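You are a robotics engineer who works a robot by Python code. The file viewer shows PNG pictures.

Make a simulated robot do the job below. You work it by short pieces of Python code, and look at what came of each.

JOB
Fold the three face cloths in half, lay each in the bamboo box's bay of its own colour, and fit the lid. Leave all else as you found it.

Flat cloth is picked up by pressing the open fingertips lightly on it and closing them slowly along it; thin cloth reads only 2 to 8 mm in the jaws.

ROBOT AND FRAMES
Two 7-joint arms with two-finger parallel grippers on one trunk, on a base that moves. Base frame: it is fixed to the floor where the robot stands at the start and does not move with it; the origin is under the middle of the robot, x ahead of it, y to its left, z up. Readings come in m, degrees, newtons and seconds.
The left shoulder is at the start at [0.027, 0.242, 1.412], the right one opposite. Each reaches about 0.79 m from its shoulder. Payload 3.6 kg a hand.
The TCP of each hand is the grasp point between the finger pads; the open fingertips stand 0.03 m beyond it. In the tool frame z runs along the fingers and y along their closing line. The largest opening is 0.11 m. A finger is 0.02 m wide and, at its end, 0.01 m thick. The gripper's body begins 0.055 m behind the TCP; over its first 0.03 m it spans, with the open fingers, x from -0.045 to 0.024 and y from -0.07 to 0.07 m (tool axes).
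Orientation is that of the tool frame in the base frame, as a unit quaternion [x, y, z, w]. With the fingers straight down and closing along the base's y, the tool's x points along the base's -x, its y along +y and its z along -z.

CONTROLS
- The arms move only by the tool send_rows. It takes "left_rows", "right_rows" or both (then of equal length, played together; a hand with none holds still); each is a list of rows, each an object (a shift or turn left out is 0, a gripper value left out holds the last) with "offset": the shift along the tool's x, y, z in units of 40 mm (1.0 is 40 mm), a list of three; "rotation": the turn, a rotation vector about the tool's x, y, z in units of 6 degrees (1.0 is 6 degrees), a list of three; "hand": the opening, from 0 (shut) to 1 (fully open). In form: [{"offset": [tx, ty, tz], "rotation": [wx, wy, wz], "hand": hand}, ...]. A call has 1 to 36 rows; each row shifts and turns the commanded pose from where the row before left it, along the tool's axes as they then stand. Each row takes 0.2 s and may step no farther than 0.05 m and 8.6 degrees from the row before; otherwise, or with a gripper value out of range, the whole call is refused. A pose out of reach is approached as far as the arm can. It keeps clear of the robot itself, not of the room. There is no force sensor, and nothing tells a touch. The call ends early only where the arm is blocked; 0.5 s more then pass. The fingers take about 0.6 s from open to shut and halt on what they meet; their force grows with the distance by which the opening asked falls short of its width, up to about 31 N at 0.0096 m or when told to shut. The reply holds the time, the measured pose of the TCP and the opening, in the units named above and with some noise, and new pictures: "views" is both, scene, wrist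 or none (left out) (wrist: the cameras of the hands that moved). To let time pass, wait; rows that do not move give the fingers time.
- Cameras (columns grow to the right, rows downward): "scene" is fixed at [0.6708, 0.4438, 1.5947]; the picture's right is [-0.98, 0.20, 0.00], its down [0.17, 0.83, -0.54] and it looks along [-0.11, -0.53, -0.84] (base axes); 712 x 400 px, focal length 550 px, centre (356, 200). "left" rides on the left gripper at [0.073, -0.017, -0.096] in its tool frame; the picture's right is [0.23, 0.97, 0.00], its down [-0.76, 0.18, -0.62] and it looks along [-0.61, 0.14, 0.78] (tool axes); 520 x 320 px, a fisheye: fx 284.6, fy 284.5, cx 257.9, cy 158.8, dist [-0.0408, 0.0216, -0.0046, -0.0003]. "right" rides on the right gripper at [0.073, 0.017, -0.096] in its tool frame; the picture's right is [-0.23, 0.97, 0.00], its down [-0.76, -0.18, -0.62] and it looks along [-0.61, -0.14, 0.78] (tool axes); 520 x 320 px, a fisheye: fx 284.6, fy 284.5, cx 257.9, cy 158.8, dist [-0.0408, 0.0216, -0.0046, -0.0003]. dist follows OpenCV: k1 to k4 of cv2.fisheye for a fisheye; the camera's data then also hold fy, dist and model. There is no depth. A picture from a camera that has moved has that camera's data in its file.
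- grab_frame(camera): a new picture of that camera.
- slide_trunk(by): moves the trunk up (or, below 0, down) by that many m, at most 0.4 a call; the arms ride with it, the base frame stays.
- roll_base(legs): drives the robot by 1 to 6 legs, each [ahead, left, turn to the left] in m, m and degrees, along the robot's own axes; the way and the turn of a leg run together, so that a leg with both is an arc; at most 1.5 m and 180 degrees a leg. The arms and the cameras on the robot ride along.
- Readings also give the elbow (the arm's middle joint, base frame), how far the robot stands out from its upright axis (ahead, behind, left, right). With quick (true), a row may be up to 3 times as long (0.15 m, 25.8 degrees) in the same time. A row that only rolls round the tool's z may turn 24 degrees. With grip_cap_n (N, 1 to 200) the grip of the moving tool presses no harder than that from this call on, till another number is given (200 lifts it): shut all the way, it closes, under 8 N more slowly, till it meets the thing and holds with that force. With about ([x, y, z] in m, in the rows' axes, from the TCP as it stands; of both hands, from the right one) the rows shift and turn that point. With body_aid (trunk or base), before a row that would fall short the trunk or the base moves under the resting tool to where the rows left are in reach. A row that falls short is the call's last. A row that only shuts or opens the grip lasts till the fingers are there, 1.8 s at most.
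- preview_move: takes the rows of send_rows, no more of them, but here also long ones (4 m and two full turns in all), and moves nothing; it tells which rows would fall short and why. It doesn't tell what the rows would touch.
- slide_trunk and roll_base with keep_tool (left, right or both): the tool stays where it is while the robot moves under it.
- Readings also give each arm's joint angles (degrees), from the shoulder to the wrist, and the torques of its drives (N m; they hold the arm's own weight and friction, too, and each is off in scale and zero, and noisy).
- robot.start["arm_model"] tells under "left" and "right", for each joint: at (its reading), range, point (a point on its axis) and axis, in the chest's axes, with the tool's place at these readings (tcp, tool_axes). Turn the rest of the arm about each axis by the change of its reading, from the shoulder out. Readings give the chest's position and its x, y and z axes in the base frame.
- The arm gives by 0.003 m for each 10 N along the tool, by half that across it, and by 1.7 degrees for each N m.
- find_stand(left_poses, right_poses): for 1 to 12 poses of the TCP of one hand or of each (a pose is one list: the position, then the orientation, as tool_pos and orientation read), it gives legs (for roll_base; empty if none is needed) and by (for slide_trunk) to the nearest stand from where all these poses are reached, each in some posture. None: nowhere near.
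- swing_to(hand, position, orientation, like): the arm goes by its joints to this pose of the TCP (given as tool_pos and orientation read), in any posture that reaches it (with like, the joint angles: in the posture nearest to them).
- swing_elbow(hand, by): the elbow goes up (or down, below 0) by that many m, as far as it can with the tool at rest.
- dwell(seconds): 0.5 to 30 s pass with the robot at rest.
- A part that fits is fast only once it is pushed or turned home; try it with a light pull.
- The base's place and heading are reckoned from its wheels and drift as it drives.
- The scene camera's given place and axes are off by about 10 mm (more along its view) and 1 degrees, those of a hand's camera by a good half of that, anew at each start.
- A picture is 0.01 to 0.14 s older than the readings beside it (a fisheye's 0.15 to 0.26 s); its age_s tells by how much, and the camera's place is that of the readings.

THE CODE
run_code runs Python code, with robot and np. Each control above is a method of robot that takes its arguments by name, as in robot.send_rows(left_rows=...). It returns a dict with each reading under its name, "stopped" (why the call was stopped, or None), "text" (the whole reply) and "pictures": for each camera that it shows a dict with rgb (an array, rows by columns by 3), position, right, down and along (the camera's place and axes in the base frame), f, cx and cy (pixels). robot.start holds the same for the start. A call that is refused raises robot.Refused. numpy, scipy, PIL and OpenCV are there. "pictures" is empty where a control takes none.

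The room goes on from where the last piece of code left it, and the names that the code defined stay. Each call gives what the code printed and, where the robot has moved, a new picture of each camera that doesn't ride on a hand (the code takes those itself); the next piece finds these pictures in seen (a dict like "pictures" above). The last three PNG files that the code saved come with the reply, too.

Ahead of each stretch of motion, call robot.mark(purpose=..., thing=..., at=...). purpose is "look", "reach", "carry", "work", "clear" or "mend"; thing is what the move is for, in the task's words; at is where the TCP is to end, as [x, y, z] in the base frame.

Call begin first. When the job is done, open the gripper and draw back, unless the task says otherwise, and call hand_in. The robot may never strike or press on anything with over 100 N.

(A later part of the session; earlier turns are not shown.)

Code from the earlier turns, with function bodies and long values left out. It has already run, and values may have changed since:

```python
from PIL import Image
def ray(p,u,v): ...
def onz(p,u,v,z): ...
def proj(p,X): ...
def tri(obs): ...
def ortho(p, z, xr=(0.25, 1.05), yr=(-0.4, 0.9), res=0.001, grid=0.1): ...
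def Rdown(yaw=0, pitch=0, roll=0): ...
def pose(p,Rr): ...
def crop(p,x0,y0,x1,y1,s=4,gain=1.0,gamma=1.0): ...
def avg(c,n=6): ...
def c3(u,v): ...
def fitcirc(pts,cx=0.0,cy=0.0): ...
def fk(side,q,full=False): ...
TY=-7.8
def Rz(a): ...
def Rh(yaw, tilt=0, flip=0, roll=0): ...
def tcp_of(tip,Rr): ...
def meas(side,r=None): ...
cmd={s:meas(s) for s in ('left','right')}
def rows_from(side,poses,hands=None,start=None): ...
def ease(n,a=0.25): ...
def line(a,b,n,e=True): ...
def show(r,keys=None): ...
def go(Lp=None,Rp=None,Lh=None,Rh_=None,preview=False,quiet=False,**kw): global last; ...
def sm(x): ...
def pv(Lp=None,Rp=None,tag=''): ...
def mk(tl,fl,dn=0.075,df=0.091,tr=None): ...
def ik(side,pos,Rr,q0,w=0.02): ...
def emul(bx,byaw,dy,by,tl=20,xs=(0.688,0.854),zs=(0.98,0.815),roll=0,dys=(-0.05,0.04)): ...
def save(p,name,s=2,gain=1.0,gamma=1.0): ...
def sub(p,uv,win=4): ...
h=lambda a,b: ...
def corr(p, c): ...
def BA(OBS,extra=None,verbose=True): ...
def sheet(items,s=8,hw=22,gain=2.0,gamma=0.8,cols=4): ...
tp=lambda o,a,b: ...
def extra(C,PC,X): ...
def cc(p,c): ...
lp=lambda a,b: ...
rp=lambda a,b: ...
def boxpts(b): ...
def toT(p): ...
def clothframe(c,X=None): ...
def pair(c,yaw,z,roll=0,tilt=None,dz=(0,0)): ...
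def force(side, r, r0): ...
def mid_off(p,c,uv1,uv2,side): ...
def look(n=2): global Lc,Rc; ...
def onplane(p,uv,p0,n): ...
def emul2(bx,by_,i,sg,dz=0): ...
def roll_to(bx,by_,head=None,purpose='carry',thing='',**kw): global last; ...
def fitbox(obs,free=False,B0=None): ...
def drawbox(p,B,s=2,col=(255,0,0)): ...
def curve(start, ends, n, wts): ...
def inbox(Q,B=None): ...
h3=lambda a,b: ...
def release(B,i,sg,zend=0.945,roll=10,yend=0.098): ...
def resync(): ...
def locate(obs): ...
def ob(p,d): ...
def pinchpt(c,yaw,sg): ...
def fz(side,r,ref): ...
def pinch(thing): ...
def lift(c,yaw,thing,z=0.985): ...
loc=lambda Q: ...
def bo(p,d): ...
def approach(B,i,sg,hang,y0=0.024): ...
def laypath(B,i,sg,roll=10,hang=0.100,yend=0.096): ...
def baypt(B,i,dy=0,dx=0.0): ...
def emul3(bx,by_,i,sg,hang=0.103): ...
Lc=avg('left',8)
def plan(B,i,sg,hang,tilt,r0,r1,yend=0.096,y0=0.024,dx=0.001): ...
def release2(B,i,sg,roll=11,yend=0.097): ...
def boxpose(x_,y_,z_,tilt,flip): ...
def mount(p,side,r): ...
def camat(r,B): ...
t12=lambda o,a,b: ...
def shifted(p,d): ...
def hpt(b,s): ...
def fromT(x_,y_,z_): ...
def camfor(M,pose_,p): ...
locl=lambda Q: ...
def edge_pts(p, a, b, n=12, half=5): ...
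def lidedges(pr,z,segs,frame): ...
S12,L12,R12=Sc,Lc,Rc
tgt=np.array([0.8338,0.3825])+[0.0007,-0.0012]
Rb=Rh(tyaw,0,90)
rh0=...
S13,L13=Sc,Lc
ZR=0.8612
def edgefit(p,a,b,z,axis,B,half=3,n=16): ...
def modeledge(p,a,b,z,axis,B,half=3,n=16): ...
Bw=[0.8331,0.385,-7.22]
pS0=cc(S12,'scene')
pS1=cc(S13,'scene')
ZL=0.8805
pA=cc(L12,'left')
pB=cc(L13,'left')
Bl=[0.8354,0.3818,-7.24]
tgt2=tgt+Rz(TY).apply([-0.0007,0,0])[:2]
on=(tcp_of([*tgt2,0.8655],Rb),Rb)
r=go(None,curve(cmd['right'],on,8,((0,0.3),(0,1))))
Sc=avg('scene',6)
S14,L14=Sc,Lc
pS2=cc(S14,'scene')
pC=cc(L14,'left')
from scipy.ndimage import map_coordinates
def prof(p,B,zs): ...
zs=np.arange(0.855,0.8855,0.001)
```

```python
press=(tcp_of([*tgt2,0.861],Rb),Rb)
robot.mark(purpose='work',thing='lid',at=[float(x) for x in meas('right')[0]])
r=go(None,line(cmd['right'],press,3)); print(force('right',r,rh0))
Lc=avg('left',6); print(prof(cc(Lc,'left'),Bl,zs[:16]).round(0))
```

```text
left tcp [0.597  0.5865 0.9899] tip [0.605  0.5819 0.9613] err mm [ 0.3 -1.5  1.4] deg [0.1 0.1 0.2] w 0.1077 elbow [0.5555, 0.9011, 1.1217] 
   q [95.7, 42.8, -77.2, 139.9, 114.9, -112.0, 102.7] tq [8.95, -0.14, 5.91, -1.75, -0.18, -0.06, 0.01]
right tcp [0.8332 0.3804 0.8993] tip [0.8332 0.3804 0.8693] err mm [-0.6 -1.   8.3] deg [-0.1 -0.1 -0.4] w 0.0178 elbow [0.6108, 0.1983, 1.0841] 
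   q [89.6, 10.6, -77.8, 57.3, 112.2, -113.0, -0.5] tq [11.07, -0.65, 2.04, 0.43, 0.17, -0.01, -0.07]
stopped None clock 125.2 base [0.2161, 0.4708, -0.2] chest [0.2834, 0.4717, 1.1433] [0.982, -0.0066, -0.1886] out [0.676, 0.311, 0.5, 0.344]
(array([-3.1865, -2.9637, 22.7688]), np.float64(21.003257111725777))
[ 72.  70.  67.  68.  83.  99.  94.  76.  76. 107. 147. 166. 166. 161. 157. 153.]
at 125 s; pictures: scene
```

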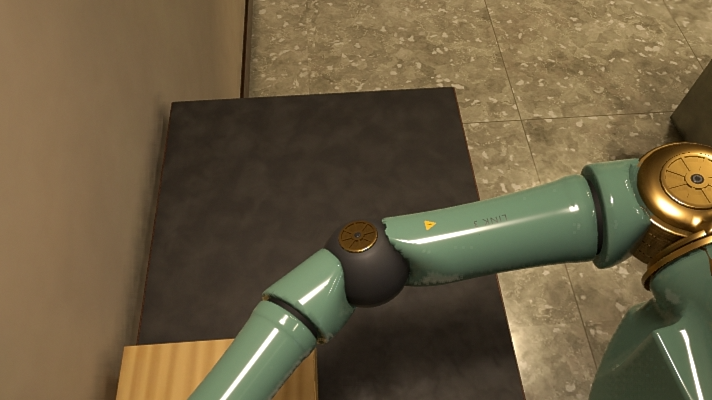

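```python
neutral=(tcp_of([*tgt2,0.8688],Rb),Rb); n1=(tcp_of([*tgt2,0.8692],Rb),Rb)
away=(tcp_of(fromT(0.57,0.22,0.985),Rb),Rb)
tail=curve(n1,away,15,((0.22,1),(0,0.55)))
Rp=[neutral,n1,n1]+tail
hr=[0,0,0.42]+[0.42+0.58*sm((k-3)/8) for k in range(15)]
r=go(None,Rp,preview=True)
if 'every row' in r['text']:
    robot.mark(purpose='clear',thing='lid',at=[float(x) for x in away[0]])
    r=go(None,Rp,None,hr)
    look(6); Sc=avg('scene',6); save(Lc,'l.png',3,1.2,0.85); save(Sc,'s.png',2)
    pS2=cc(Sc,'scene'); pC=cc(Lc,'left'); z_=0.8642
    print('scene right',modeledge(pS2,(-0.11,-0.212),(0.115,-0.212),z_,1,Bw,4),'| far',modeledge(pS2,(0.127,-0.205),(0.127,-0.15),z_,0,Bw,4),'| near',modeledge(pS2,(-0.127,-0.205),(-0.127,-0.14),z_,0,Bw,2))
    print('left cam left',modeledge(pC,(-0.12,0.212),(0.1,0.212),z_,1,Bl,3)); print(prof(pC,Bl,zs[:16]).round(0))
```

```text
every row is in reach
left tcp [0.5975 0.5862 0.9899] tip [0.6054 0.5816 0.9613] err mm [ 0.8 -1.8  1.4] deg [0.1 0.2 0.3] w 0.1077 elbow [0.5555, 0.9011, 1.1217] 
   q [95.8, 42.8, -77.2, 139.9, 115.0, -112.0, 102.8] tq [9.84, -0.4, 5.52, -1.44, -0.18, -0.01, 0.03]
right tcp [0.594  0.1398 1.0154] tip [0.5938 0.1399 0.9854] err mm [-0.6 -0.8  0.4] deg [ 0.2  0.5 -0.3] w 0.11 elbow [0.4003, -0.0694, 1.1481] 
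   q [102.8, 76.3, -77.9, 128.6, 143.8, -125.6, 14.7] tq [9.56, -1.45, 4.52, -1.38, 0.08, -0.07, 0.04]
stopped None clock 129.8 base [0.2161, 0.4708, -0.2] chest [0.2851, 0.4717, 1.1442] [0.9819, -0.0065, -0.1894] out [0.452, 0.311, 0.5, 0.606]
scene right pos -209.7 mm at 0.002, yaw 0.10, sd 0.17 | far pos 127.0 mm at -0.177, yaw -0.01, sd 0.16 | near pos -127.9 mm at -0.172, yaw -0.00, sd 0.61
left cam left pos 210.4 mm at -0.010, yaw -0.17, sd 0.44
[ 70.  67.  65.  65.  81. 106. 106.  82.  68.  84. 123. 154. 163. 159. 155. 151.]
at 130 s; pictures: scene, r.png, l.png, s.png
```

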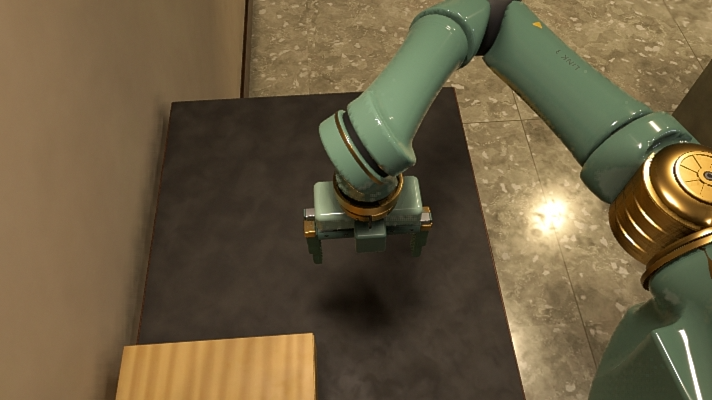

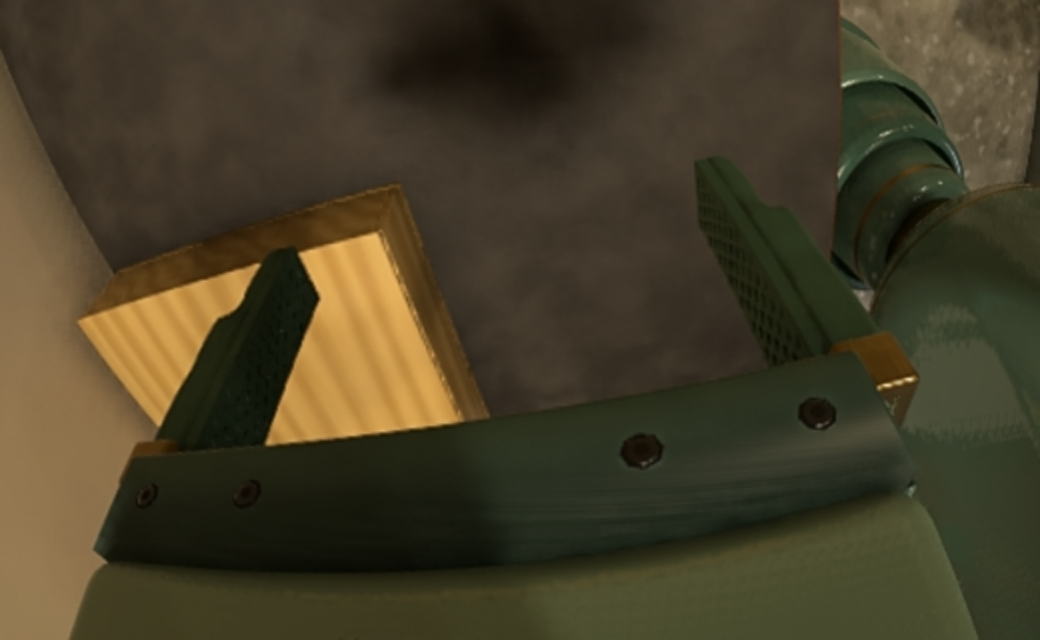

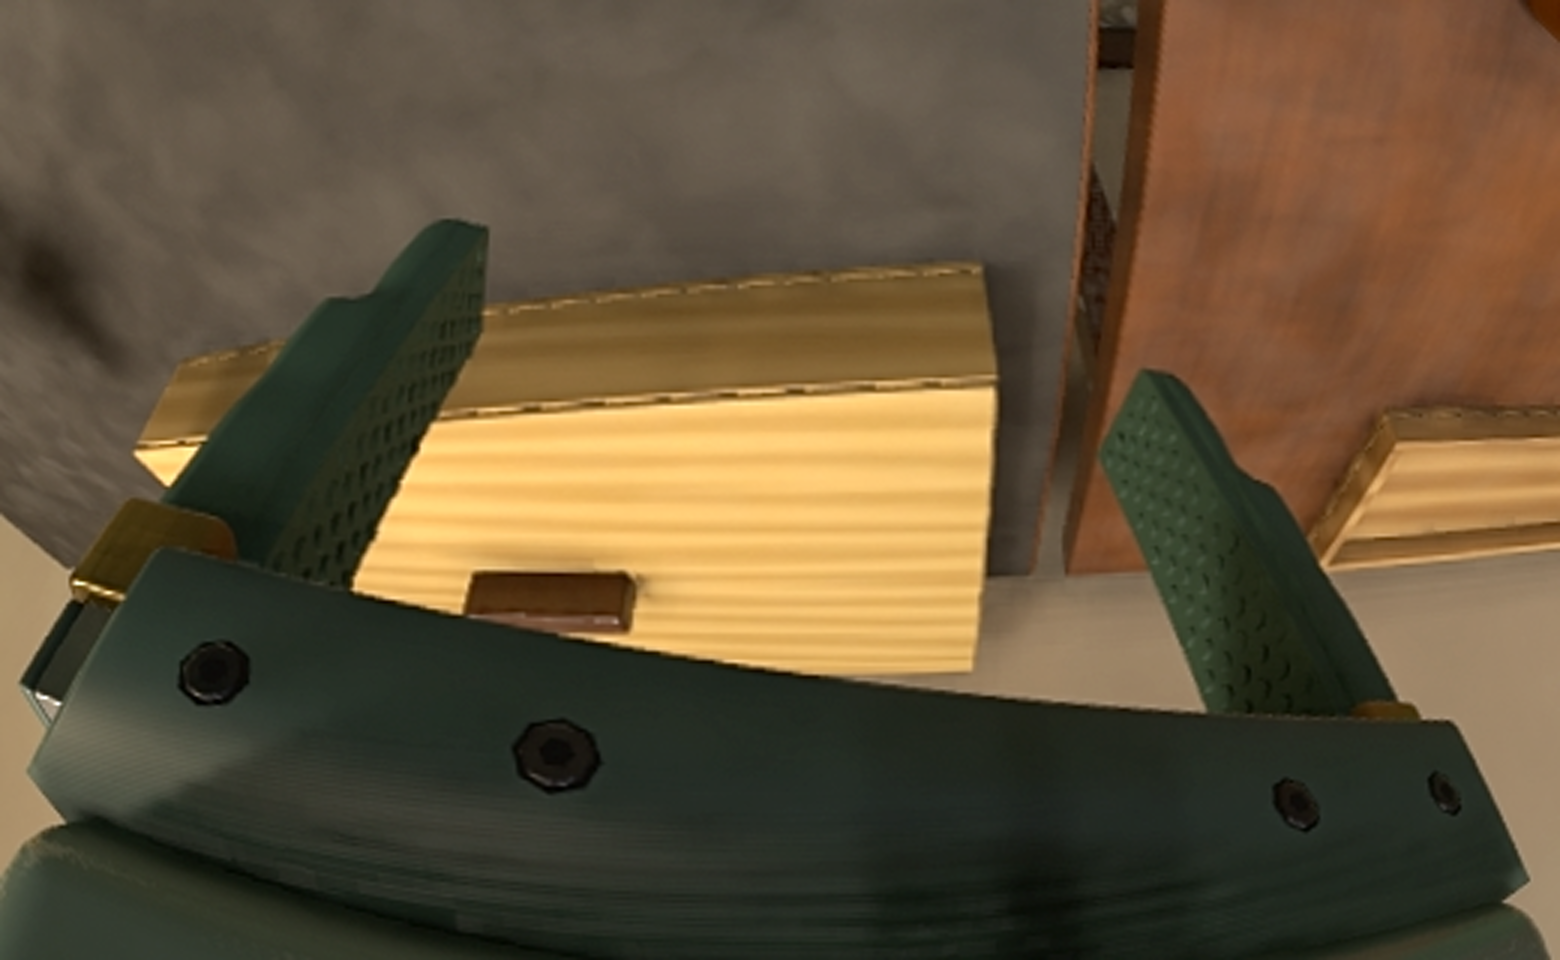

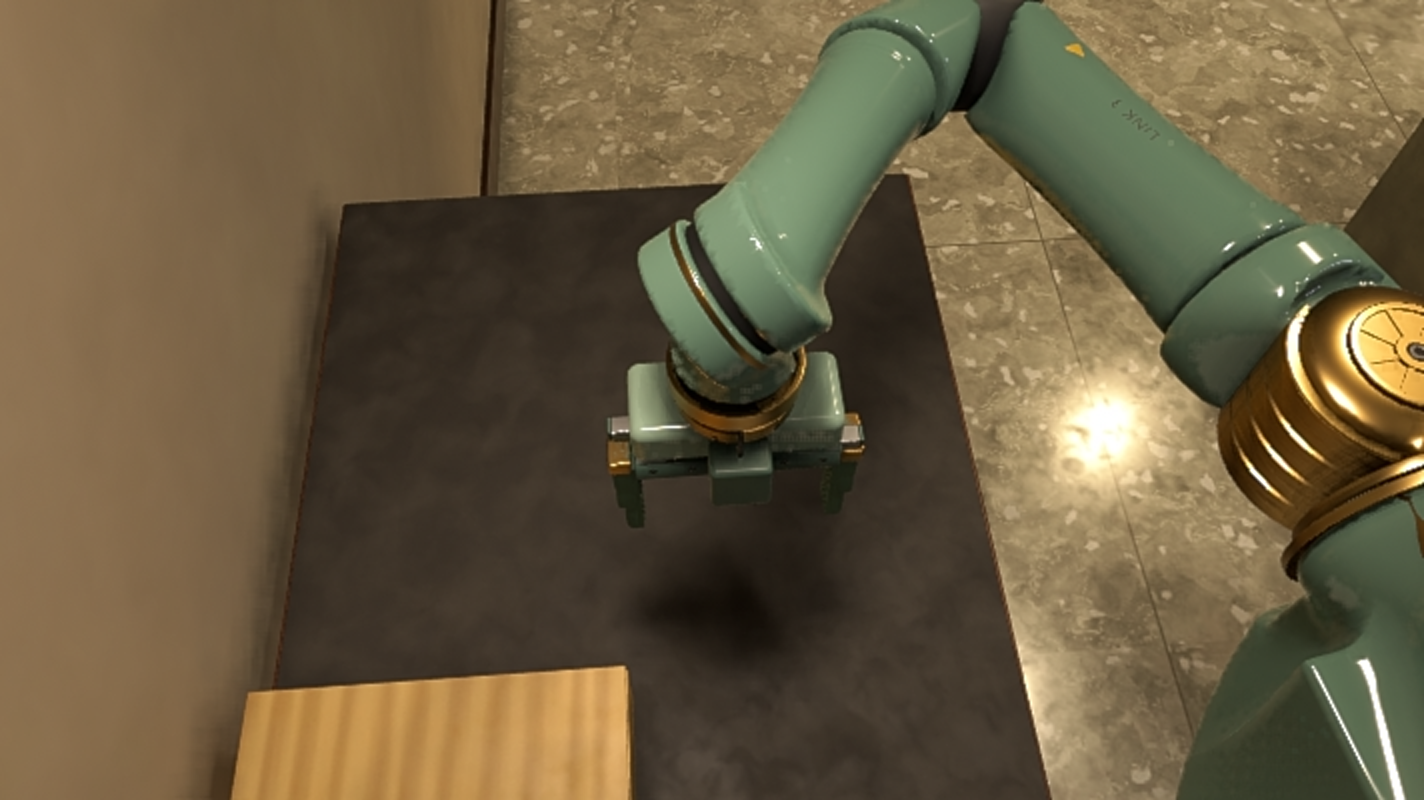

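```python
Rc=avg('right',10); Image.fromarray(crop(Rc,25,75,265,225,6,1.6,0.7)).save('a.png')
```

```text
at 130 s; pictures: a.png
```

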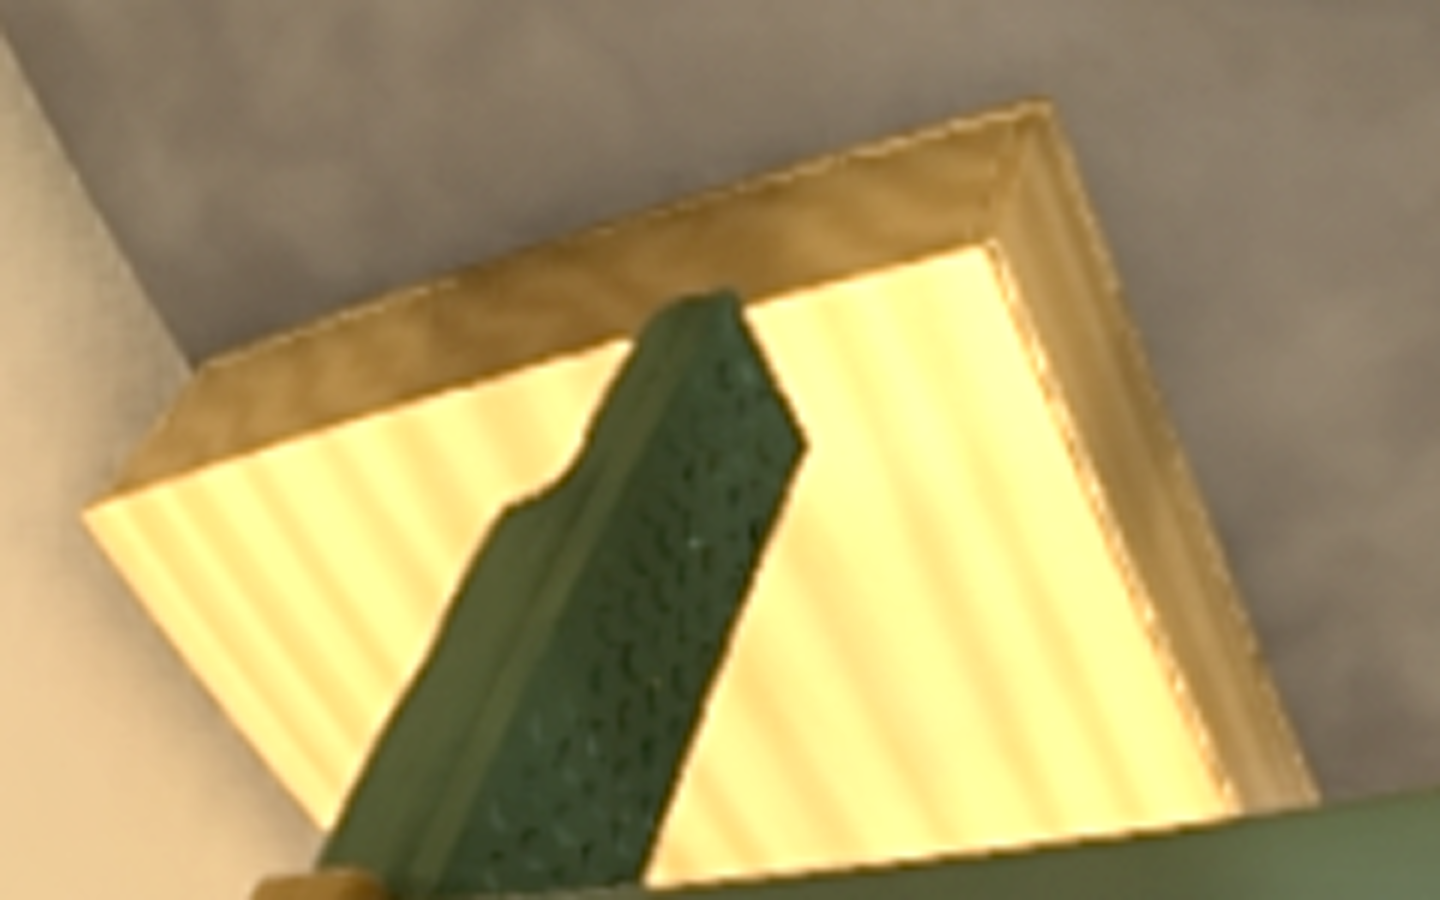

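Request:
hand_in()

```text
Handed in.
```

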